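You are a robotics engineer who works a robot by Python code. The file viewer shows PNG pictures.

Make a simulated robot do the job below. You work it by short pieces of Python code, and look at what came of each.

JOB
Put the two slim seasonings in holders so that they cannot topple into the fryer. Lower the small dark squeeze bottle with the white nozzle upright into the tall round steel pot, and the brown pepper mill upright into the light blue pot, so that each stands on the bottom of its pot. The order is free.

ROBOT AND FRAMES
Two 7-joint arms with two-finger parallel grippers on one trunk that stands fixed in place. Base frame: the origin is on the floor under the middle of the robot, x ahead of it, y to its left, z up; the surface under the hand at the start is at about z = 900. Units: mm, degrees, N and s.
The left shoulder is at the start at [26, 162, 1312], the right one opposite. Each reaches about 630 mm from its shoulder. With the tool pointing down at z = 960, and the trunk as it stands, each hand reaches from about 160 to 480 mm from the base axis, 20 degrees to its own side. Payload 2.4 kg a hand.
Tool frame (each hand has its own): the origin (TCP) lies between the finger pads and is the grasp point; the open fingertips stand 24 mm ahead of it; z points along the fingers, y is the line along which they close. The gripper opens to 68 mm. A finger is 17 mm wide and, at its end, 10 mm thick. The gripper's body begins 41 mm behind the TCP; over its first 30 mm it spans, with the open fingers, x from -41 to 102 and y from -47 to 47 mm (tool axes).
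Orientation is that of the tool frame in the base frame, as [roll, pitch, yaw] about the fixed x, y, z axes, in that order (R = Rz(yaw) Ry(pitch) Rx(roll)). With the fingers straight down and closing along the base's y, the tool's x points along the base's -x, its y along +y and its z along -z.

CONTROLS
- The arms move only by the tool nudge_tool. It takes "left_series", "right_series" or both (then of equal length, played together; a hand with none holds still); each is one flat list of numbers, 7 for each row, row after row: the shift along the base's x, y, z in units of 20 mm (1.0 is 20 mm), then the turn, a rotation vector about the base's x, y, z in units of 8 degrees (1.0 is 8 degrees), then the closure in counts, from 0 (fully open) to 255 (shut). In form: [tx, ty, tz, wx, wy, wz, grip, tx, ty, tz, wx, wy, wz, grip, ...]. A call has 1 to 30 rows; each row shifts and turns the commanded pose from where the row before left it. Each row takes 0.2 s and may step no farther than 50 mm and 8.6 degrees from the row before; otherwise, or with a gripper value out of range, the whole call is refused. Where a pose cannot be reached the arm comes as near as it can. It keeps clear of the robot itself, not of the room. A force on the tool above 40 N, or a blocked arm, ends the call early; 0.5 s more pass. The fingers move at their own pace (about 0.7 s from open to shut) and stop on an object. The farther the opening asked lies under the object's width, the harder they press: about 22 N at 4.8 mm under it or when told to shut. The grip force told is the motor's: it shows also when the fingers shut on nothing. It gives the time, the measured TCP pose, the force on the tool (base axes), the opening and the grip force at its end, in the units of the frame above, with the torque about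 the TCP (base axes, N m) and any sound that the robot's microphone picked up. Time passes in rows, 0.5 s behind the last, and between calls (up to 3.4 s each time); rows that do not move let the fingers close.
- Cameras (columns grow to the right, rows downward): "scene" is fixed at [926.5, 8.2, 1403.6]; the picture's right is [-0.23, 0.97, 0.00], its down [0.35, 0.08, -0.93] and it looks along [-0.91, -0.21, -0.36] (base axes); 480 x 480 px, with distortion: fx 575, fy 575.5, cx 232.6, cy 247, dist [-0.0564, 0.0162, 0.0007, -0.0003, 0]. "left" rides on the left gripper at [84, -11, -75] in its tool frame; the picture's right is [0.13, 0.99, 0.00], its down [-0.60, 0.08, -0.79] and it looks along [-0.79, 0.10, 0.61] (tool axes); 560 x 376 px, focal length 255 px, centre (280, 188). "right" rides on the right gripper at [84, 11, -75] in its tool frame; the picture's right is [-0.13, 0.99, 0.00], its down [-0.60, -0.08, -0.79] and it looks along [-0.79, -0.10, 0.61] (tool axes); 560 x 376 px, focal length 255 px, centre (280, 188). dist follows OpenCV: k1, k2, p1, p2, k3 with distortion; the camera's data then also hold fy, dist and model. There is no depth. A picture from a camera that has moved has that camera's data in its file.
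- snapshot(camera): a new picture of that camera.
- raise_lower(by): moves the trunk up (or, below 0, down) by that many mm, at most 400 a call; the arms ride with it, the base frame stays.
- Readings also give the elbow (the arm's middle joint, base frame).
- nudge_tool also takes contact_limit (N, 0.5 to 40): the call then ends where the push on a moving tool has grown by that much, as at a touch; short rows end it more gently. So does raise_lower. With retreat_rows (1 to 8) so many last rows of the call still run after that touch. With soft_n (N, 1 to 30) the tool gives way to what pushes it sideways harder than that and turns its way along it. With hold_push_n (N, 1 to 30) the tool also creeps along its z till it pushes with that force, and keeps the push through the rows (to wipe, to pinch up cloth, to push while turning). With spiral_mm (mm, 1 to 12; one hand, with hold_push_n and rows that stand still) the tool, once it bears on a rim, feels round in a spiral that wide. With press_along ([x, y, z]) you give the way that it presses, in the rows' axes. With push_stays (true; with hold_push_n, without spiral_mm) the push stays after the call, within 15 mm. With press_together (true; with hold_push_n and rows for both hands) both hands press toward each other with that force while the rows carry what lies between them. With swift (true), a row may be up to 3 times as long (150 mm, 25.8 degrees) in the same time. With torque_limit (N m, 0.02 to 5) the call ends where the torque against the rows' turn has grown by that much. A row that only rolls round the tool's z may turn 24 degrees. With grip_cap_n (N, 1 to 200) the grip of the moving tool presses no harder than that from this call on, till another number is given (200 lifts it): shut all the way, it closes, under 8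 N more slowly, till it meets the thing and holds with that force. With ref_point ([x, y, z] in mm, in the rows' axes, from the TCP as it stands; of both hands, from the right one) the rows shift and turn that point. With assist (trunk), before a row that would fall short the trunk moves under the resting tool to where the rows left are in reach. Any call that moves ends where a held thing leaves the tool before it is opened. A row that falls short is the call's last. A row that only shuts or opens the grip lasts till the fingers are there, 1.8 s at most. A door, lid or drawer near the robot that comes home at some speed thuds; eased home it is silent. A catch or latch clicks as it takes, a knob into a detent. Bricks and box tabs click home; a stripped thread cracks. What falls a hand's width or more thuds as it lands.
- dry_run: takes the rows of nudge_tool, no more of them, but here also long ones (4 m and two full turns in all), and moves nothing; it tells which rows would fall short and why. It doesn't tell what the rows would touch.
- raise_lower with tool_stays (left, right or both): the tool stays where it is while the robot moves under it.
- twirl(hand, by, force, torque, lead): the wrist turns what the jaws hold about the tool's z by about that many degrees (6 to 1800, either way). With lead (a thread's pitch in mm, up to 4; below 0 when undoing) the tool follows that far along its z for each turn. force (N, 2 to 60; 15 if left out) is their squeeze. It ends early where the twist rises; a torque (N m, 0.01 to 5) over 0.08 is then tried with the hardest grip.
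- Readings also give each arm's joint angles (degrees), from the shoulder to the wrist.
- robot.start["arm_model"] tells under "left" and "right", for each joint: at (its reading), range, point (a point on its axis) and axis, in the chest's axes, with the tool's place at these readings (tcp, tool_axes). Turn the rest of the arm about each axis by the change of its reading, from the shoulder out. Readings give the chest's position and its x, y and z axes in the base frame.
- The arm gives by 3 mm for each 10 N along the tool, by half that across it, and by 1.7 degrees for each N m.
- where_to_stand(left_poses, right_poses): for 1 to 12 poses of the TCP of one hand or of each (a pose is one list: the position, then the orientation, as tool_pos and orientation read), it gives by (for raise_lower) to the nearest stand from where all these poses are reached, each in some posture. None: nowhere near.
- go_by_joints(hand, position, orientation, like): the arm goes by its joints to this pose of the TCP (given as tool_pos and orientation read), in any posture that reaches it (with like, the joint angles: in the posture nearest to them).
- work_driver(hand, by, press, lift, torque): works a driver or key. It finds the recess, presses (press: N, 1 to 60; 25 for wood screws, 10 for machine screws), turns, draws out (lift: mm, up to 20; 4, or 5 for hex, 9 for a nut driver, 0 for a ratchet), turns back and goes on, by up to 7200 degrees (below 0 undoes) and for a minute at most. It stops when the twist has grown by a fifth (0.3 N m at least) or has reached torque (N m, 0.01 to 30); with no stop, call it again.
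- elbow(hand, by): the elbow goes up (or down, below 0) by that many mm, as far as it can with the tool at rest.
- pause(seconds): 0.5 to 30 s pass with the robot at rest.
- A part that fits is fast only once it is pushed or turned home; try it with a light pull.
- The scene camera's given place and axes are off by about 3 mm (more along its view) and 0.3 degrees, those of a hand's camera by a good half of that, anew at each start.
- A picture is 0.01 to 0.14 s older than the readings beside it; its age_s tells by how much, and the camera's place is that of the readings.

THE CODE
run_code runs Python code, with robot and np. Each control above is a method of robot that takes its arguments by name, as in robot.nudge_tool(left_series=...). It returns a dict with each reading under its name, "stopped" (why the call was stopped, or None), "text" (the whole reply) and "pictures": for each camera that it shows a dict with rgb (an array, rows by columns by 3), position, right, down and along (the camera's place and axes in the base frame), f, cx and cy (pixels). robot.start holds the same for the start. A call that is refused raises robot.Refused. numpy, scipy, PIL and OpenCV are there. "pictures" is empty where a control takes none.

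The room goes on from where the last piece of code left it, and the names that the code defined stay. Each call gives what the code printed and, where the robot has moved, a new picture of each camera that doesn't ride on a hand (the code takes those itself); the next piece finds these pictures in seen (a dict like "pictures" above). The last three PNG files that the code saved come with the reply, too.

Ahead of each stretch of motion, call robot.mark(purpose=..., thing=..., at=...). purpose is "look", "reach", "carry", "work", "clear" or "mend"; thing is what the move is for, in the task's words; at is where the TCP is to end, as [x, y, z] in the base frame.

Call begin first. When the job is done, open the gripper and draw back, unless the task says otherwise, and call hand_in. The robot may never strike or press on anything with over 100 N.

Request:
begin()

```text
The code runs in /workdir/runs/start0.
time_s: 0.0
left_tool_pos: [322.4, -64.7, 1331.3]
left_orientation: [179.9, 0.1, 179.9]
left_wrist_force: [-0.8, -0.2, 0.5]
left_wrist_torque: [-0.01, 0.02, 0.02]
left_finger_gap: 68.1
left_grasp_force: 0.0
left_joint angles: [110.9, -3.2, -68.8, 67.3, 101.5, -115.3, 76.7]
left_elbow: [249.4, 125.5, 1401.2]
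right_tool_pos: [223.3, -277.0, 1323.5]
right_orientation: [-180.0, 0.0, 179.9]
right_wrist_force: [0.1, -0.2, 1.0]
right_wrist_torque: [0.01, 0.01, -0.01]
right_finger_gap: 67.9
right_grasp_force: 0.0
right_joint angles: [14.5, 120.7, 13.7, 117.2, 129.6, -98.3, 30.5]
right_elbow: [23.9, -365.7, 1442.4]
trunk travel left (down, up): [-525.0, 325.0]
chest position: [10.2, -2.8, 1311.8]
chest axes: [[0.9996, 0.0001, -0.0274], [0.0, 1.0, 0.0023], [0.0274, -0.0023, 0.9996]]
at 0 s; pictures: scene
```

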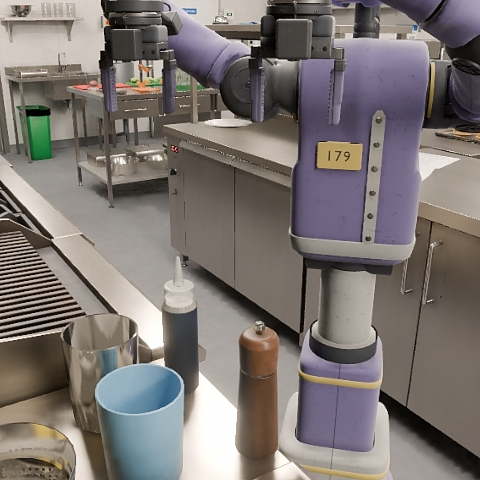

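```python
from PIL import Image
import json
print(robot.start.keys())
print(robot.start['arm_model'])
P={}
for c in ['scene','left','right']:
    r=robot.snapshot(camera=c)
    p=r['pictures'][c]; P[c]=p
    print(c,{k:v for k,v in p.items() if k!='rgb'})
    im=Image.fromarray(p['rgb']); im=im.resize((im.width*2,im.height*2),Image.LANCZOS); im.save(f'{c}0.png')
```

```text
dict_keys(['stopped', 'text', 'time_s', 'left_tool_pos', 'left_orientation', 'left_wrist_force', 'left_wrist_torque', 'left_finger_gap', 'left_grasp_force', 'left_joint angles', 'left_elbow', 'right_tool_pos', 'right_orientation', 'right_wrist_force', 'right_wrist_torque', 'right_finger_gap', 'right_grasp_force', 'right_joint angles', 'right_elbow', 'trunk travel left (down, up)', 'chest position', 'chest axes', 'pictures', 'arm_model'])
{'left': {'at': [110.92, -3.15, -68.77, 67.31, 101.54, -115.26, 76.72], 'range': [[-66.0, 170.0], [-23.0, 147.0], [-147.0, 147.0], [2.0, 144.0], [-164.0, 164.0], [-115.0, 115.0], [-172.0, 172.0]], 'point': [[15.4, 104.1, 0.0], [15.4, 165.2, -0.1], [82.2, 161.3, 25.7], [233.5, 127.9, 94.4], [271.6, 73.9, 130.6], [300.8, -58.1, 196.0], [302.5, -58.3, 141.0]], 'axis': [[-0.0001, -1.0, 0.0023], [-0.3604, 0.0021, 0.9328], [-0.9314, 0.0542, -0.36], [0.3174, -0.3635, -0.8759], [-0.1948, 0.8789, -0.4354], [-0.9728, -0.2298, -0.0287], [-0.0302, 0.003, 0.9995]], 'slides': [False, False, False, False, False, False, False], 'tcp': [305.8, -58.6, 30.1], 'tool_axes': [[-0.9995, -0.0002, -0.0302], [-0.0001, 1.0, -0.003], [0.0302, -0.003, -0.9995]]}, 'right': {'at': [14.47, 120.67, 13.69, 117.21, 129.6, -98.27, 30.46], 'range': [[-66.0, 170.0], [-23.0, 147.0], [-147.0, 147.0], [2.0, 144.0], [-164.0, 164.0], [-115.0, 115.0], [-172.0, 172.0]], 'point': [[15.4, -98.1, 0.5], [15.4, -159.3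, 0.6], [6.1, -220.9, 36.2], [7.7, -361.6, 130.7], [75.3, -344.7, 159.4], [202.8, -269.5, 184.5], [204.5, -269.7, 129.5]], 'axis': [[-0.0001, -1.0, 0.0023], [-0.9674, -0.0005, -0.2534], [-0.1293, -0.859, 0.4953], [-0.4407, 0.4973, 0.7474], [0.8491, 0.501, 0.1673], [0.5053, -0.8627, 0.019], [0.0302, -0.0044, -0.9995]], 'slides': [False, False, False, False, False, False, False], 'tcp': [207.8, -270.2, 18.6], 'tool_axes': [[-0.9995, 0.0016, -0.0302], [0.0017, 1.0, -0.0043], [0.0302, -0.0044, -0.9995]]}}
scene {'position': array([ 926.5,    8.2, 1403.6]), 'right': array([-0.2301,  0.9732,  0.    ]), 'down': array([ 0.3506,  0.0829, -0.9329]), 'along': array([-0.9078, -0.2147, -0.3602]), 'f': 575.0, 'cx': 232.6, 'cy': 247.0, 'fy': 575.5, 'dist': array([-0.0564,  0.0162,  0.0007, -0.0003,  0.    ]), 'model': 'radial', 'age_s': 0.095}
left {'position': array([ 238. ,  -77. , 1408.9]), 'right': array([-0.13  ,  0.9915,  0.0017]), 'down': array([0.6036, 0.0779, 0.7935]), 'along': array([ 0.7866,  0.1042, -0.6086]), 'f': 254.9, 'cx': 280.0, 'cy': 188.0, 'age_s': 0.04}
right {'position': array([ 138.5, -264.8, 1397.9]), 'right': array([ 0.1307,  0.9914, -0.0013]), 'down': array([ 0.6052, -0.0787,  0.7922]), 'along': array([ 0.7853, -0.1044, -0.6103]), 'f': 254.9, 'cx': 280.0, 'cy': 188.0, 'age_s': 0.024}
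at 0 s; pictures: scene0.png, left0.png, right0.png
```

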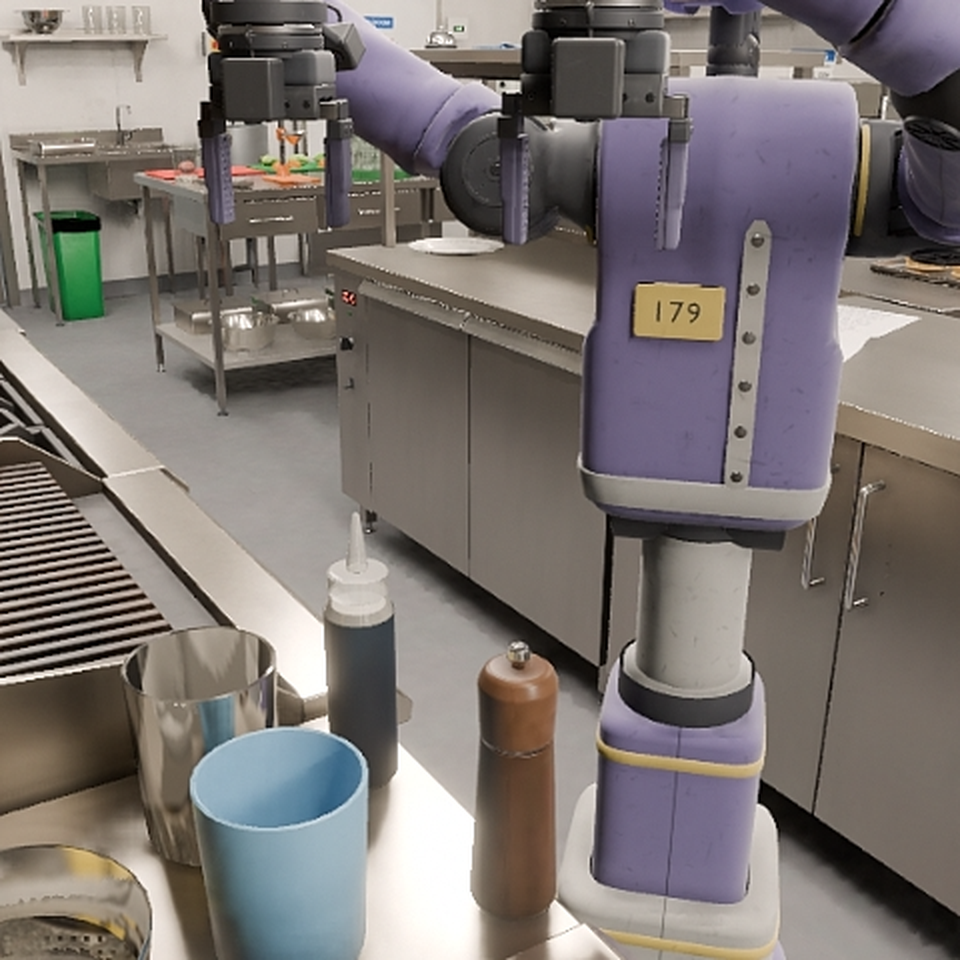

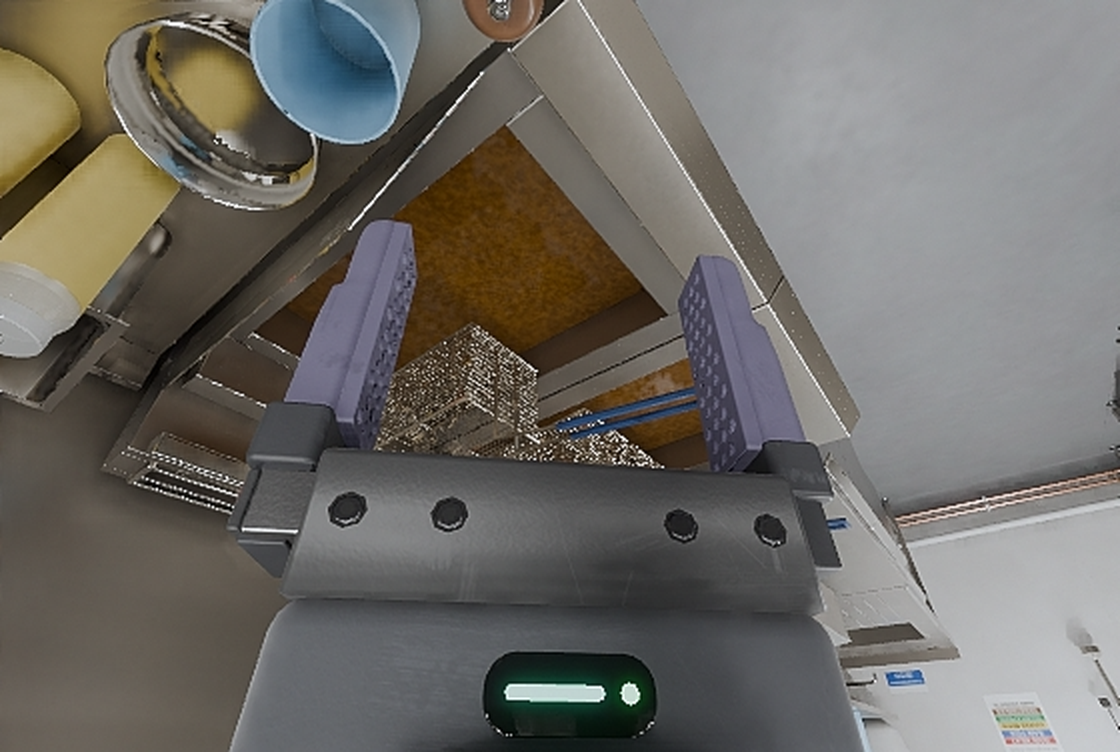

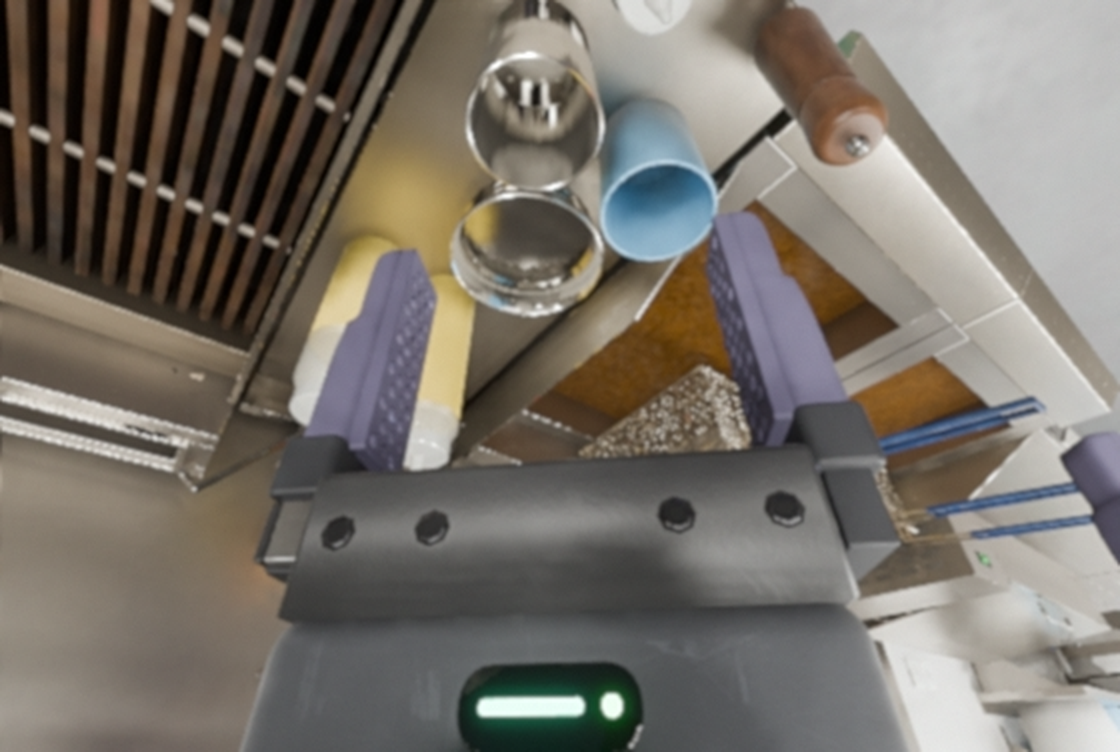

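```python
import cv2
from PIL import ImageDraw
def ray(p,u,v):
    K=np.array([[p['f'],0,p['cx']],[0,p.get('fy',p['f']),p['cy']],[0,0,1.]])
    d=np.array(p.get('dist',np.zeros(5)),float)
    x,y=cv2.undistortPoints(np.array([[[u,v]]],float),K,d)[0,0]
    r=x*np.array(p['right'])+y*np.array(p['down'])+np.array(p['along'])
    return np.array(p['position'],float),r/np.linalg.norm(r)
def proj(p,X):
    X=np.atleast_2d(X).astype(float)-p['position']
    R=np.array([p['right'],p['down'],p['along']])
    K=np.array([[p['f'],0,p['cx']],[0,p.get('fy',p['f']),p['cy']],[0,0,1.]])
    d=np.array(p.get('dist',np.zeros(5)),float)
    return cv2.projectPoints(X@R.T,np.zeros(3),np.zeros(3),K,d)[0][:,0]
def atz(p,u,v,z):
    o,r=ray(p,u,v); return o+r*(z-o[2])/r[2]
def tri(obs):
    A=np.zeros((3,3));b=np.zeros(3)
    for p,u,v in obs:
        o,r=ray(p,u,v);M=np.eye(3)-np.outer(r,r);A+=M;b+=M@o
    X=np.linalg.solve(A,b)
    return X,[np.round(proj(p,X)[0]-[u,v],1) for p,u,v in obs]
def crop(p,box,s,name,curves=[],grid=10):
    x0,y0,x1,y1=box
    im=Image.fromarray(p['rgb']).crop(box).resize(((x1-x0)*s,(y1-y0)*s),Image.BICUBIC)
    d=ImageDraw.Draw(im)
    f=lambda u,v:((u-x0+.5)*s,(v-y0+.5)*s)
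    for u in range((x0//grid+1)*grid,x1,grid):
        a=f(u,0)[0]; d.line([(a,0),(a,8)],fill='red'); d.text((a-8,9),str(u),fill='red')
    for v in range((y0//grid+1)*grid,y1,grid):
        a=f(0,v)[1]; d.line([(0,a),(8,a)],fill='red'); d.text((10,a-5),str(v),fill='red')
    for c in curves:
        for u,v in proj(p,c):
            a,b=f(u,v); d.ellipse([a-1,b-1,a+1,b+1],fill='lime')
    im.save(name)
crop(P['scene'],(40,240,300,480),4,'a.png')
crop(P['right'],(210,0,460,170),5,'b.png')
crop(P['left'],(40,0,290,120),5,'c.png')
```

```text
at 0 s; pictures: a.png, b.png, c.png
```

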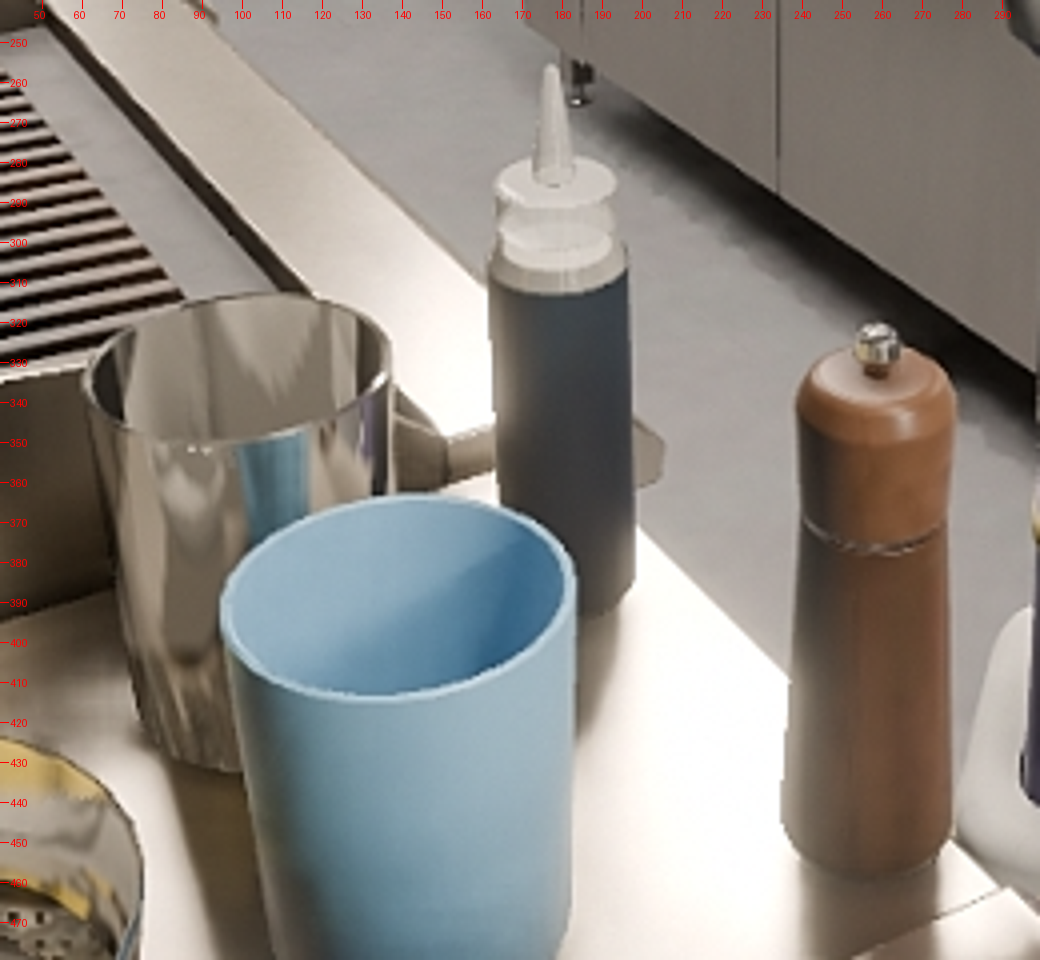

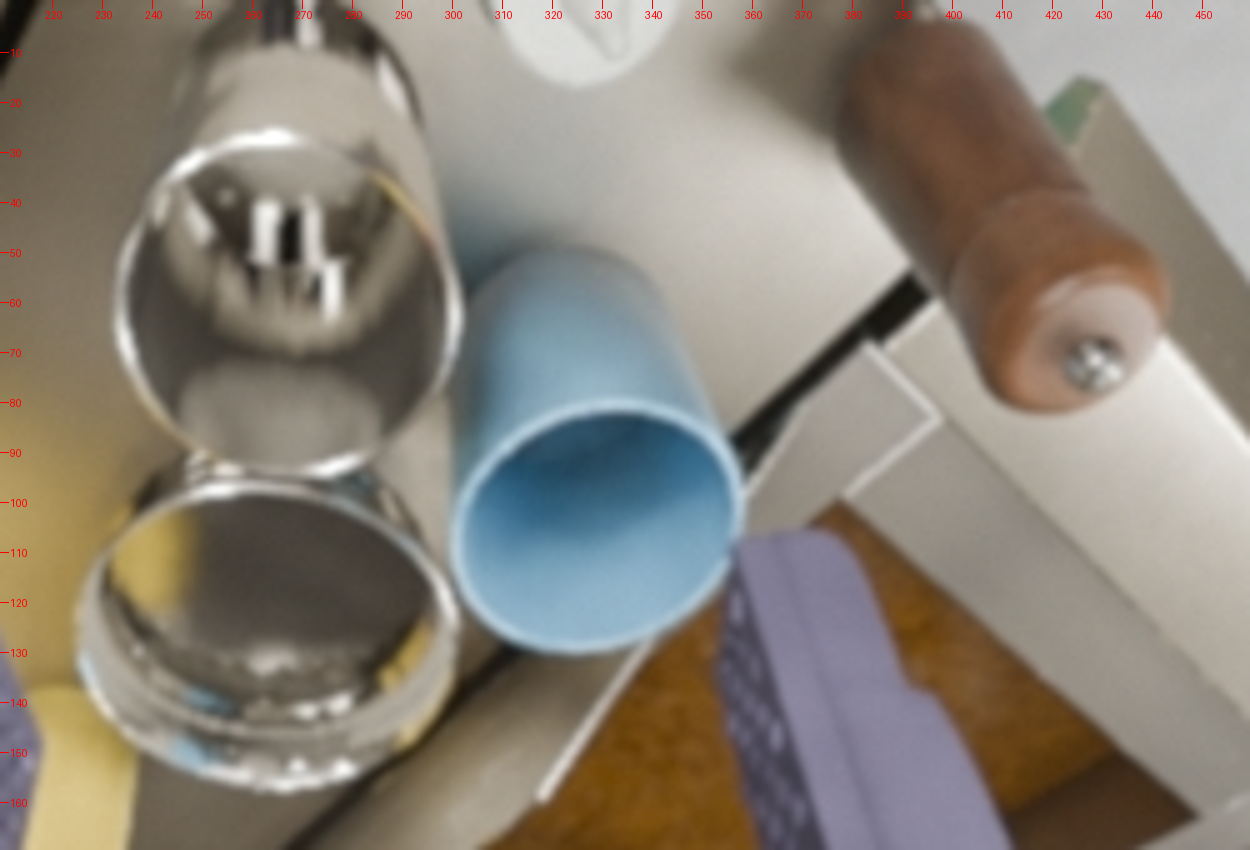

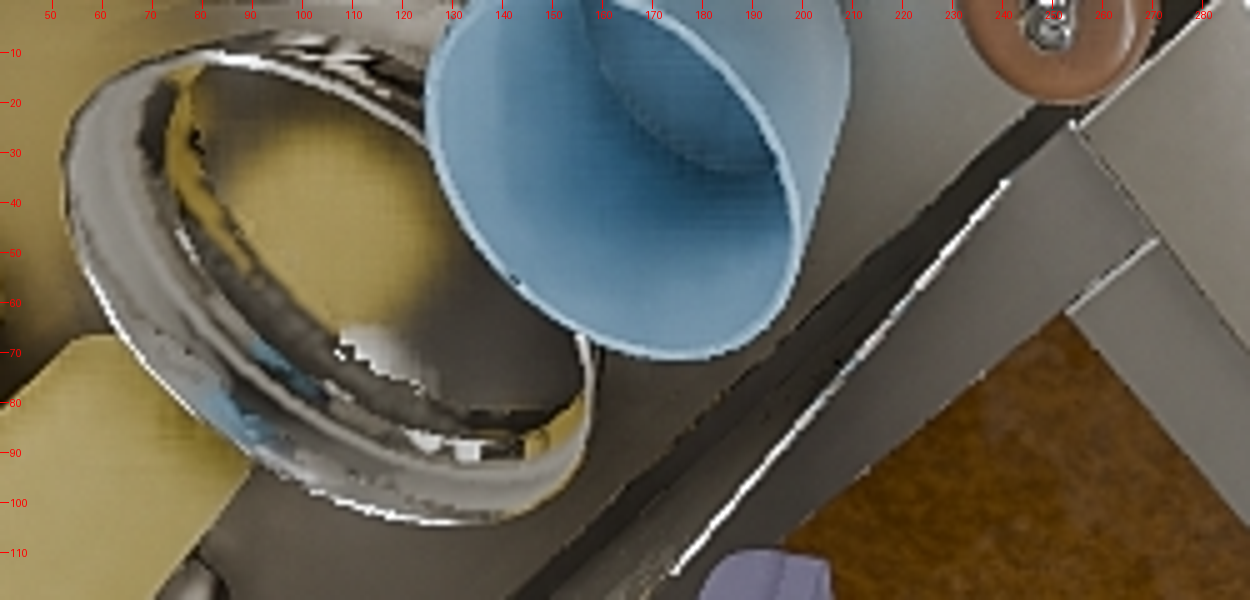

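```python
from scipy.optimize import least_squares
S,Rr,Lf=P['scene'],P['right'],P['left']
def cp(box,s,pts): return [(box[0]+a/s-.5,box[1]+b/s-.5) for a,b in pts]
A=lambda pts:cp((40,240),4,pts);B=lambda pts:cp((210,0),5,pts);C=lambda pts:cp((40,0),5,pts)
print('knob',tri([(S,*A([(878,344)])[0]),(Rr,*B([(1094,365)])[0]),(Lf,*C([(1048,25)])[0])]))
print('nozzle',tri([(S,*A([(551,66)])[0]),(Rr,*B([(617,52)])[0])]))
def circ(c,r,n=80):
    t=np.linspace(0,2*np.pi,n);return np.c_[c[0]+r*np.cos(t),c[1]+r*np.sin(t),np.full(n,c[2])]
def fitc(obs,x0):
    def f(x):
        o=[]
        for p,pts in obs:
            q=proj(p,circ(x[:3],x[3],1500))
            for u,v in pts:
                X=atz(p,u,v,x[2]); sg=np.sign(np.hypot(*(X[:2]-x[:2]))-x[3])
                o.append(sg*np.min(np.hypot(q[:,0]-u,q[:,1]-v)))
        return o
    def g(x):
        return [np.hypot(*(atz(p,u,v,x[2])[:2]-x[:2]))-x[3] for p,pts in obs for u,v in pts]
    r=least_squares(g,x0);return np.round(r.x,1),np.round(r.fun,1)
blue_obs=[(S,A([(221,612),(260,543),(330,506),(420,494),(500,506),(560,544),(577,585),(545,645),(470,686),(380,702),(290,690),(240,658)])),
 (Rr,B([(451,540),(480,458),(545,412),(620,398),(700,420),(744,490),(725,570),(660,633),(575,656),(500,635)])),
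 (Lf,C([(425,100),(445,25),(450,200),(510,290),(590,345),(680,361),(760,338),(803,250),(790,150),(740,70),(670,10)]))]
print('blue',fitc(blue_obs,[350,-220,1020,40]))
steel_obs=[(S,A([(82,385),(110,338),(180,305),(270,292),(340,305),(385,335),(392,365),(360,405),(290,433),(200,444),(120,430)])),
 (Rr,B([(114,310),(135,225),(190,157),(270,128),(360,155),(430,220),(463,315),(440,395),(380,455),(300,477),(200,452),(145,395)]))]
print('steel',fitc(steel_obs,[300,-300,1020,40]))
for z in (890,900,910):
    print(z,'mill front base',atz(S,*A([(866,880)])[0],z),'bottle front base',atz(S,*A([(580,617)])[0],z),'steel',atz(S,*A([(230,772)])[0],z))
```

```text
knob (array([ 338.57379812,  -97.03050392, 1074.47943564]), [array([1.6, 0. ]), array([-2.4,  3.3]), array([ 0.5, -3.9])])
nozzle (array([ 235.92093807, -229.26745809, 1110.05679282]), [array([ 2.4, -0.2]), array([-3.3,  1.8])])
blue (array([ 412.8, -220. , 1018.8,   50.9]), array([ 1.6,  2.2,  2.3, -0.2, -2. , -3.3, -2.9, -2.5, -1.8, -0.4,  1.2,
        1.4, -4.1,  0.4,  2.1,  3. ,  4.2,  3.3,  0.8, -0.6, -2.1, -4.1,
       -1.9, -2.3, -1. ,  2.1,  2.9,  1.4,  2. ,  0.3,  0.4, -0.6, -1.5]))
steel (array([ 319.5, -311.5, 1029.5,   50.1]), array([ 4.2,  4.3,  2.7,  0.7, -3.5, -4.6, -3.6, -1.9, -1.6,  0.5,  3.2,
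       -3.1, -2.7,  0.3,  2.8,  2.3,  2.9,  4.2,  2.6,  0.3, -2.2, -3.3,
       -4.5]))
890 mill front base [354.88525288 -96.36870428 890.        ] bottle front base [ 241.48357111 -227.78096485  890.        ] steel [ 354.08174473 -316.34059296  890.        ]
900 mill front base [366.0148235  -94.33270926 900.        ] bottle front base [ 254.8211184 -223.1863199  900.       ] steel [ 365.22695998 -310.02165618  900.        ]
910 mill front base [377.14439412 -92.29671424 910.        ] bottle front base [ 268.15866569 -218.59167494  910.        ] steel [ 376.37217523 -303.7027194   910.        ]
at 0 s; pictures: none, as the robot has not moved
```

```python
def prof(p,axis,uvl,uvr):
    out=[]
    for u,v in (uvl,uvr):
        o,r=ray(p,u,v); t=np.dot(np.array(axis)-o[:2],r[:2])/np.dot(r[:2],r[:2]); out.append(o+t*r)
    return np.round((out[0]+out[1])/2,1),round(np.linalg.norm(out[0]-out[1]),1)
b=(235,-229);m=(340,-98)
for n,l,r in [('tip',(545,66),(558,66)),('nozbase',(532,178),(575,178)),('captop',(495,186),(617,180)),('capbot',(498,240),(613,236)),('shoulder',(487,262),(629,256)),('mid',(496,460),(634,456))]:
    print(n,prof(S,b,*A([l,r])))
for n,l,r in [('knobtop',(870,321),(886,321)),('knob',(854,344),(902,344)),('head',(796,405),(958,405)),('neck',(802,515),(947,515)),('waist',(793,620),(950,620)),('base',(780,815),(953,820))]:
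    print(n,prof(S,m,*A([l,r])))
crop(S,(85,20,365,140),4,'a.png')
crop(S,(150,245,210,325),12,'b.png',grid=5)
o=[180,0,180]
print(robot.where_to_stand(right_poses=[[235,-229,1072]+o,[235,-229,1225]+o,[320,-311,1225]+o,[320,-311,1075]+o,[340,-98,1050]+o,[340,-98,1195]+o,[413,-220,1195]+o,[413,-220,1052]+o])['text'])
print(robot.where_to_stand(left_poses=[[340,-98,1050]+o,[340,-98,1195]+o,[413,-220,1195]+o,[413,-220,1052]+o])['text'])
```

```text
tip (array([ 236.2, -232.5, 1109.7]), np.float64(4.4))
nozbase (array([ 236.5, -233.2, 1067.8]), np.float64(14.9))
captop (array([ 236.8, -232.2, 1066.1]), np.float64(42.3))
capbot (array([ 237. , -233.1, 1044.9]), np.float64(40.3))
shoulder (array([ 237.1, -232.4, 1036.8]), np.float64(49.9))
mid (array([ 237.2, -232.6,  955.7]), np.float64(50.3))
knobtop (array([ 340.2,  -98.8, 1082.8]), np.float64(4.7))
knob (array([ 340.2,  -98.7, 1075.2]), np.float64(14.1))
head (array([ 341.1,  -98.5, 1055.2]), np.float64(47.9))
neck (array([ 340.9,  -98.6, 1017. ]), np.float64(43.8))
waist (array([341.2, -98.8, 979.2]), np.float64(48.4))
base (array([341.5, -99.1, 903.3]), np.float64(55.6))
by: None
by: None
at 0 s; pictures: scene, a.png, b.png
```

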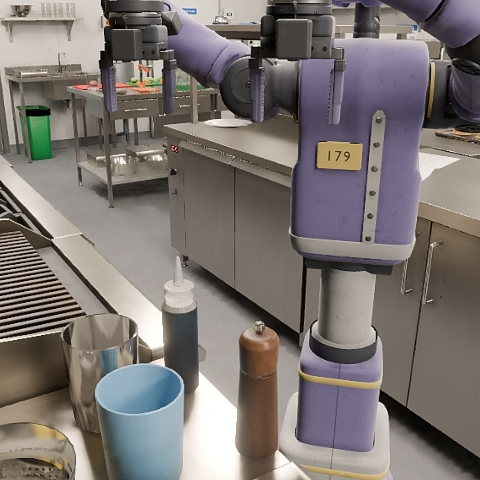

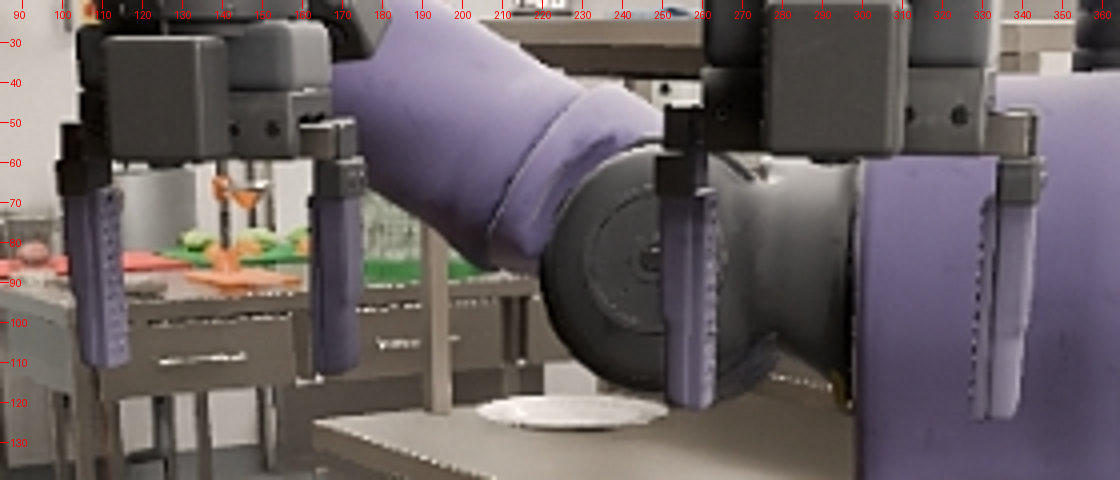

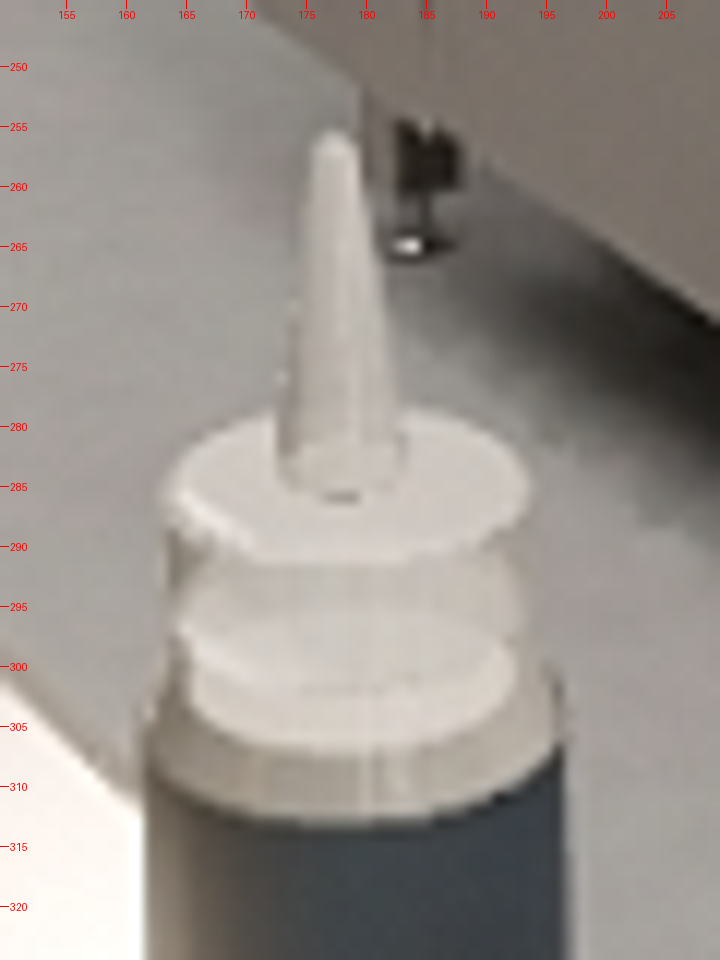

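```python
for q in [[235,-229,1072],[235,-229,1225],[320,-311,1225],[320,-311,1075],[340,-98,1050],[340,-98,1195],[413,-220,1195],[413,-220,1052]]:
    print(q,'R',robot.where_to_stand(right_poses=[q+o])['text'],'| L',robot.where_to_stand(left_poses=[q+o])['text'])
pts=np.array([[223.3,-277,1323.5],[235,-229,1160],[235,-229,1072],[235,-229,1225],[320,-311,1225],[320,-311,1075],[320,-311,1160],[340,-98,1160],[340,-98,1050],[340,-98,1195],[413,-220,1195],[413,-220,1052]])
rows=[list(d/20)+[0,0,0,0] for d in np.diff(pts,axis=0)]
r=robot.dry_run(right_series=[float(x) for x in np.ravel(rows)]);print(r['text'])
for h in ('right','left'):
    t=np.array(robot.start[h+'_tool_pos'])
    print(h,proj(S,[t+[0,-39,-24],t+[0,39,-24]]))
```

```text
[235, -229, 1072] R by: 0.0 | L by: None
[235, -229, 1225] R by: 0.0 | L by: None
[320, -311, 1225] R by: 0.0 | L by: None
[320, -311, 1075] R by: 0.0 | L by: None
[340, -98, 1050] R by: 0.0 | L by: -100.0
[340, -98, 1195] R by: 100.0 | L by: 0.0
[413, -220, 1195] R by: 0.0 | L by: None
[413, -220, 1052] R by: -100.0 | L by: None
right hand would fall short: row 7, 8, 9, 10, 11 (row 7: the arm would meet the other arm; short by 51.0 mm and 0.0 degrees; another posture of the arm reaches the last pose; with assist the robot looks for a place from which the rows are in reach)
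right [[114.69018805 111.69635835]
 [171.44312868 113.4223123 ]]
left [[261.01409345 122.99949984]
 [335.35945372 125.96865266]]
at 0 s; pictures: scene
```

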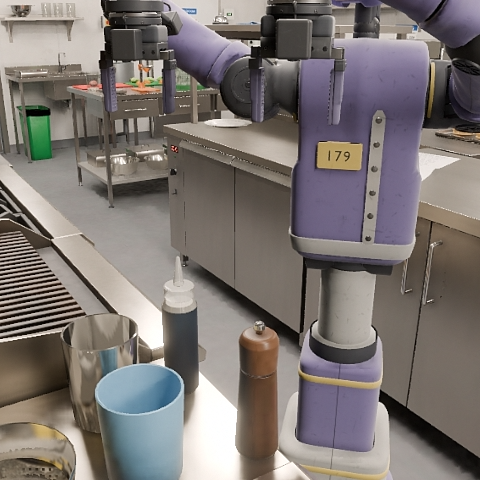

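```python
from scipy.spatial.transform import Rotation as Ro
fl=lambda rows:[float(x) for x in np.ravel(rows)]
for dl in ([0,160,-20],[-20,200,-30],[-20,230,-50]):
    lrows=[list(np.array(dl)/20)+[0,0,0,0]]+[[0]*7]*(len(rows)-1)
    r=robot.dry_run(right_series=fl(rows),left_series=fl(lrows));print(dl,r['text'])
am=robot.start['arm_model']
for h in am:
    p=np.array(am[h]['point']);print(h,np.linalg.norm(p[3]-p[1]),np.linalg.norm(p[5]-p[3]),np.linalg.norm(np.array(am[h]['tcp'])-p[5]))
```

```text
[0, 160, -20] right hand would fall short: row 8, 9, 11 (row 8: joint 1, 2 at its end (1 is at the shoulder); short by 86.0 mm and 0.0 degrees; another posture of the arm reaches the last pose; with assist the robot looks for a place from which the rows are in reach)
[-20, 200, -30] right hand would fall short: row 8, 9, 11 (row 8: joint 1, 2 at its end (1 is at the shoulder); short by 86.0 mm and 0.0 degrees; another posture of the arm reaches the last pose; with assist the robot looks for a place from which the rows are in reach)
[-20, 230, -50] right hand would fall short: row 8, 9, 11 (row 8: joint 1, 2 at its end (1 is at the shoulder); short by 86.0 mm and 0.0 degrees; another posture of the arm reaches the last pose; with assist the robot looks for a place from which the rows are in reach)
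left 240.6016417234097 222.36872531900704 165.97608261433334
right 240.64619257324642 222.35300762526245 165.9768056084946
at 0 s; pictures: scene
```

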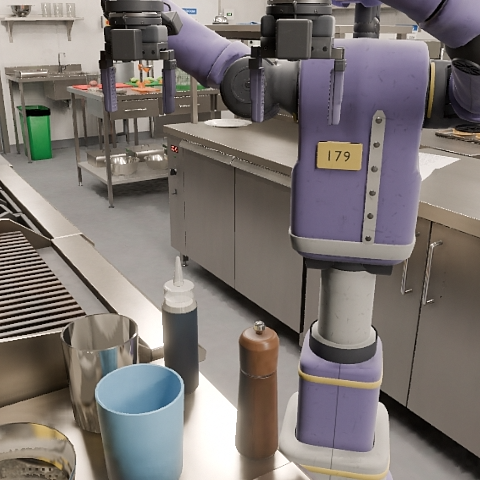

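```python
chest_p=np.array(robot.start['chest position']);chest_R=np.array(robot.start['chest axes']).T
def fk(h,q,dz=0):
    a=am[h];R=np.eye(3);t=np.zeros(3);pts=[]
    for i in range(7):
        p=np.array(a['point'][i]);ax=np.array(a['axis'][i]);ax=ax/np.linalg.norm(ax)
        pts.append(R@p+t)
        Ri=Ro.from_rotvec(ax*np.radians(q[i]-a['at'][i])).as_matrix()
        t=t+R@(p-Ri@p);R=R@Ri
    W=lambda x:chest_R@x+chest_p+[0,0,dz]
    return W(R@np.array(a['tcp'])+t),chest_R@R@np.array(a['tool_axes']).T,np.array([W(p) for p in pts])
q0=np.array(robot.start['right_joint angles']);print(fk('right',q0)[:2])
def Rm(o):return Ro.from_euler('xyz',o,degrees=True).as_matrix()
def ik(h,pos,o,qs,dz=0,w=0.02):
    rg=np.array(am[h]['range'])
    def f(q):
        p,R,_=fk(h,q,dz)
        return np.r_[p-pos,200*Ro.from_matrix(R@Rm(o).T).as_rotvec(),w*(q-qs)]
    r=least_squares(f,np.clip(qs,rg[:,0]+2.1,rg[:,1]-2.1),bounds=(rg[:,0]+2,rg[:,1]-2))
    return r.x,np.linalg.norm(r.fun[:6])
for dz in (0,-100,-160):
    q=q0.copy();print('dz',dz)
    for p in pts[1:]:
        q,e=ik('right',p,o,q,dz);print(p,np.round(q),round(e,1),np.round(fk('right',q,dz)[2][3]))
print('other')
q=np.array([50,70,-30,110,100,-80,30.])
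for p in pts[1:]:
    q,e=ik('right',p,o,q);print(p,np.round(q),round(e,1),np.round(fk('right',q)[2][3]))
```

```text
(array([ 218.36182721, -273.08296315, 1324.28973459]), array([[-0.999925  ,  0.00244702,  0.00310966],
       [ 0.00243214,  1.00000662, -0.00282012],
       [-0.00310957, -0.00276369, -0.99993511]]))
dz 0
[ 235. -229. 1160.] [-18. 118.  12. 136. 103. -66.  51.] 0.0 [  88. -372. 1412.]
[ 235. -229. 1072.] [-44. 120.  15. 133.  81. -51.  62.] 0.0 [ 134. -366. 1381.]
[ 235. -229. 1225.] [-12. 112.  26. 133. 114. -84.  49.] 0.0 [  72. -379. 1405.]
[ 320. -311. 1225.] [-27. 118.  28.  99. 114. -82.  21.] 0.0 [ 106. -367. 1409.]
[ 320. -311. 1075.] [-54. 119.  25. 100. 103. -55.  25.] 0.0 [ 143. -366. 1364.]
[ 320. -311. 1160.] [-37. 116.  26. 102. 108. -72.  23.] 0.0 [ 115. -372. 1388.]
[ 340.  -98. 1160.] [-64. 145.  62. 106. 106. -72.  64.] 3.2 [ 221. -280. 1388.]
[ 340.  -98. 1050.] [-64. 145.  39. 113.  96. -44.  67.] 45.2 [ 221. -286. 1379.]
[ 340.  -98. 1195.] [-62. 145.  66. 104. 110. -78.  62.] 0.0 [ 217. -280. 1398.]
[ 413. -220. 1195.] [-64. 139.  60.  76. 111. -82.  28.] 0.0 [ 208. -303. 1381.]
[ 413. -220. 1052.] [-64. 145.  27.  87. 121. -42.  28.] 30.7 [ 220. -290. 1375.]
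dz -100
[ 235. -229. 1160.] [ -0. 124.  17. 128. 125. -80.  41.] 0.0 [  54. -356. 1351.]
[ 235. -229. 1072.] [-14. 120.  10. 136. 107. -65.  49.] 0.0 [  83. -366. 1325.]
[ 235. -229. 1225.] [  2. 127.  26. 118. 134. -92.  37.] 0.0 [  48. -347. 1364.]
[ 320. -311. 1225.] [-18. 131.  25.  85. 128. -94.  12.] 0.0 [ 101. -336. 1359.]
[ 320. -311. 1075.] [-30. 121.  18. 102. 114. -69.  21.] 0.0 [ 115. -363. 1309.]
[ 320. -311. 1160.] [-21. 125.  22.  95. 121. -84.  17.] 0.0 [ 102. -354. 1336.]
[ 340.  -98. 1160.] [-58. 145.  76.  98. 115. -91.  60.] 0.1 [ 211. -278. 1312.]
[ 340.  -98. 1050.] [-64. 145.  59. 107. 105. -69.  64.] 5.5 [ 221. -281. 1287.]
[ 340.  -98. 1195.] [ -63.  145.   90.   94.  112. -102.   62.] 3.0 [ 216. -278. 1303.]
[ 413. -220. 1195.] [ -64.  142.   83.   63.  104. -106.   26.] 0.0 [ 213. -289. 1294.]
[ 413. -220. 1052.] [-64. 141.  49.  77. 115. -71.  27.] 0.0 [ 213. -297. 1279.]
dz -160
[ 235. -229. 1160.] [  4. 129.  22. 119. 135. -89.  35.] 0.0 [  43. -341. 1312.]
[ 235. -229. 1072.] [ -3. 123.  13. 132. 121. -74.  43.] 0.0 [  61. -359. 1286.]
[ 235. -229. 1225.] [   3.  135.   28.  104.  142. -101.   30.] 0.0 [  43. -323. 1330.]
[ 320. -311. 1225.] [ -18.  139.   27.   70.  134. -104.    5.] 0.0 [ 109. -311. 1321.]
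[ 320. -311. 1075.] [-22. 124.  18.  98. 121. -78.  17.] 0.0 [ 104. -355. 1273.]
[ 320. -311. 1160.] [-17. 131.  24.  86. 128. -93.  12.] 0.0 [ 101. -336. 1300.]
[ 340.  -98. 1160.] [ -59.  145.   90.   92.  115. -104.   60.] 8.5 [ 210. -278. 1255.]
[ 340.  -98. 1050.] [-64. 144.  73. 103. 109. -84.  63.] 0.0 [ 218. -283. 1231.]
[ 340.  -98. 1195.] [ -55.  145.   90.   89.  118. -106.   58.] 18.1 [ 200. -278. 1270.]
[ 413. -220. 1195.] [ -58.  145.   86.   56.  104. -113.   23.] 11.6 [ 208. -278. 1257.]
[ 413. -220. 1052.] [-64. 138.  64.  75. 110. -87.  28.] 0.0 [ 207. -304. 1222.]
other
[ 235. -229. 1160.] [  48.   77.  -39.  136.   90. -102.   55.] 0.0 [  91. -391. 1278.]
[ 235. -229. 1072.] [ 34.  76. -49. 133.  71. -87.  53.] 0.0 [  82. -389. 1256.]
[ 235. -229. 1225.] [  70.   74.  -43.  133.  104. -113.   59.] 0.0 [ 109. -387. 1299.]
[ 320. -311. 1225.] [  79.   70.  -56.   99.   89. -113.   27.] 0.0 [ 127. -380. 1305.]
[ 320. -311. 1075.] [ 59.  72. -66. 100.  79. -84.  26.] 0.0 [ 111. -383. 1269.]
[ 320. -311. 1160.] [  70.   74.  -60.  102.   86. -100.   27.] 0.0 [ 113. -385. 1291.]
[ 340.  -98. 1160.] [  77.   36.  -67.  105.   82. -106.   66.] 0.0 [ 230. -282. 1268.]
[ 340.  -98. 1050.] [ 64.  36. -76. 100.  68. -91.  62.] 0.0 [ 214. -281. 1221.]
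[ 340.  -98. 1195.] [  82.   35.  -66.  104.   87. -110.   67.] 0.0 [ 234. -279. 1287.]
[ 413. -220. 1195.] [  85.   43.  -67.   76.   81. -107.   31.] 0.0 [ 217. -307. 1301.]
[ 413. -220. 1052.] [ 68.  42. -73.  72.  73. -86.  28.] 0.0 [ 208. -303. 1241.]
at 0 s; pictures: none, as the robot has not moved
```

```python
q1,e=ik('right',np.array([236,-229,1170]),o,np.array([50,77,-39,136,90,-102,55.]));print(q1,e)
for s in np.linspace(0,1,11):
    p,R,J=fk('right',q0+(q1-q0)*s);print(np.round(p),np.round(R[:,2],2),np.round(J[3]))
```

```text
[  51.01135248   76.37176266  -38.87629573  135.81127083   92.1210833
 -104.34491659   55.6590811 ] 0.0008654558077312428
[ 218. -273. 1324.] [ 0. -0. -1.] [  21. -365. 1442.]
[ 216. -284. 1307.] [-0.01  0.01 -1.  ] [  19. -375. 1424.]
[ 214. -292. 1288.] [-0.02  0.02 -1.  ] [  19. -384. 1405.]
[ 213. -295. 1270.] [-0.03  0.03 -1.  ] [  21. -391. 1387.]
[ 214. -294. 1251.] [-0.04  0.04 -1.  ] [  25. -396. 1368.]
[ 216. -290. 1233.] [-0.04  0.04 -1.  ] [  32. -400. 1350.]
[ 219. -282. 1217.] [-0.05  0.04 -1.  ] [  41. -401. 1333.]
[ 222. -272. 1202.] [-0.04  0.04 -1.  ] [  52. -401. 1318.]
[ 227. -260. 1189.] [-0.04  0.03 -1.  ] [  64. -399. 1303.]
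[ 231. -245. 1179.] [-0.02  0.02 -1.  ] [  79. -396. 1291.]
[ 236. -229. 1170.] [ 0. -0. -1.] [  94. -391. 1280.]
at 0 s; pictures: none, as the robot has not moved
```

```python
robot.mark(purpose='reach',thing='small dark squeeze bottle',at=[236,-229,1073])
r=robot.go_by_joints(hand='right',position=[236,-229,1170],orientation=[180,0,180],like=[float(x) for x in q1]);print(r['text'])
def snap(c,name=None,s=2):
    p=robot.snapshot(camera=c)['pictures'][c]
    if name:
        im=Image.fromarray(p['rgb']); im.resize((im.width*s,im.height*s),Image.LANCZOS).save(name)
    return p
R1=snap('right','r1.png');S1=snap('scene')
print({k:v for k,v in R1.items() if k!='rgb'})
```

```text
time_s: 2.4
left_tool_pos: [322.5, -64.7, 1331.5]
left_orientation: [179.8, 0.0, 179.9]
left_wrist_force: [0.2, -0.2, 0.4]
left_wrist_torque: [-0.02, 0.0, 0.02]
left_finger_gap: 68.1
left_grasp_force: 0.2
left_joint angles: [111.1, -3.3, -68.7, 67.0, 101.6, -115.5, 76.7]
left_elbow: [246.5, 122.3, 1397.7]
right_tool_pos: [236.4, -229.0, 1170.4]
right_orientation: [-179.9, 0.1, -179.7]
right_wrist_force: [-0.2, 0.2, -0.6]
right_wrist_torque: [0.01, 0.0, -0.01]
right_finger_gap: 67.9
right_grasp_force: 0.0
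right_joint angles: [53.6, 77.3, -41.0, 137.6, 93.2, -103.7, 57.1]
right_elbow: [98.1, -394.0, 1284.1]
trunk travel left (down, up): [-525.0, 325.0]
chest position: [11.0, -2.1, 1311.1]
chest axes: [[0.9996, 0.0001, -0.028], [0.0, 1.0, 0.0022], [0.028, -0.0022, 0.9996]]
{'position': array([ 152. , -219. , 1243.9]), 'right': array([1.283e-01, 9.918e-01, 5.000e-04]), 'down': array([ 0.6034, -0.0784,  0.7935]), 'along': array([ 0.787 , -0.1015, -0.6085]), 'f': 254.9, 'cx': 280.0, 'cy': 188.0, 'age_s': 0.02}
at 2 s; pictures: scene, r1.png
```

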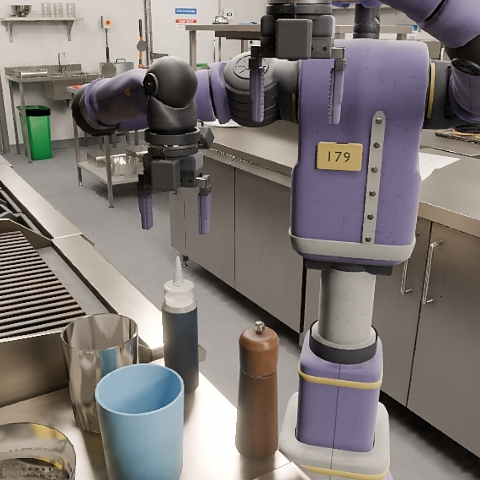

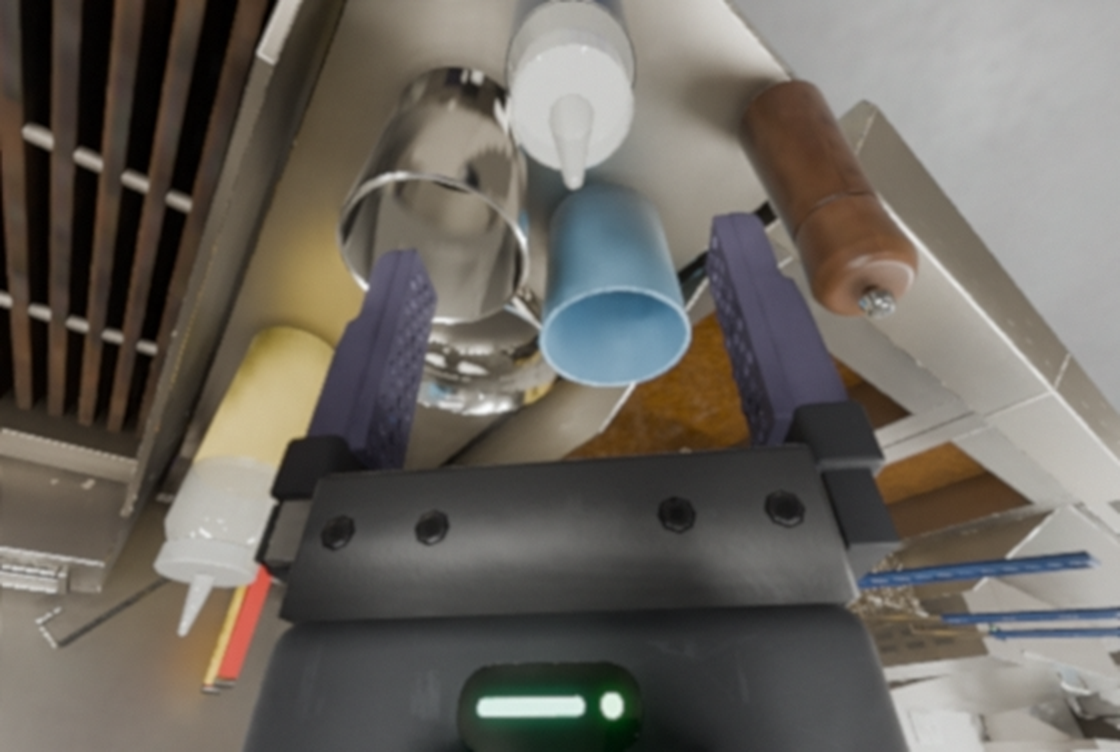

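```python
crop(R1,(160,0,360,200),5,'a.png')
crop(R1,(340,20,480,180),6,'b.png')
crop(S1,(125,170,225,320),7,'c.png',grid=5)
```

```text
at 2 s; pictures: a.png, b.png, c.png
```

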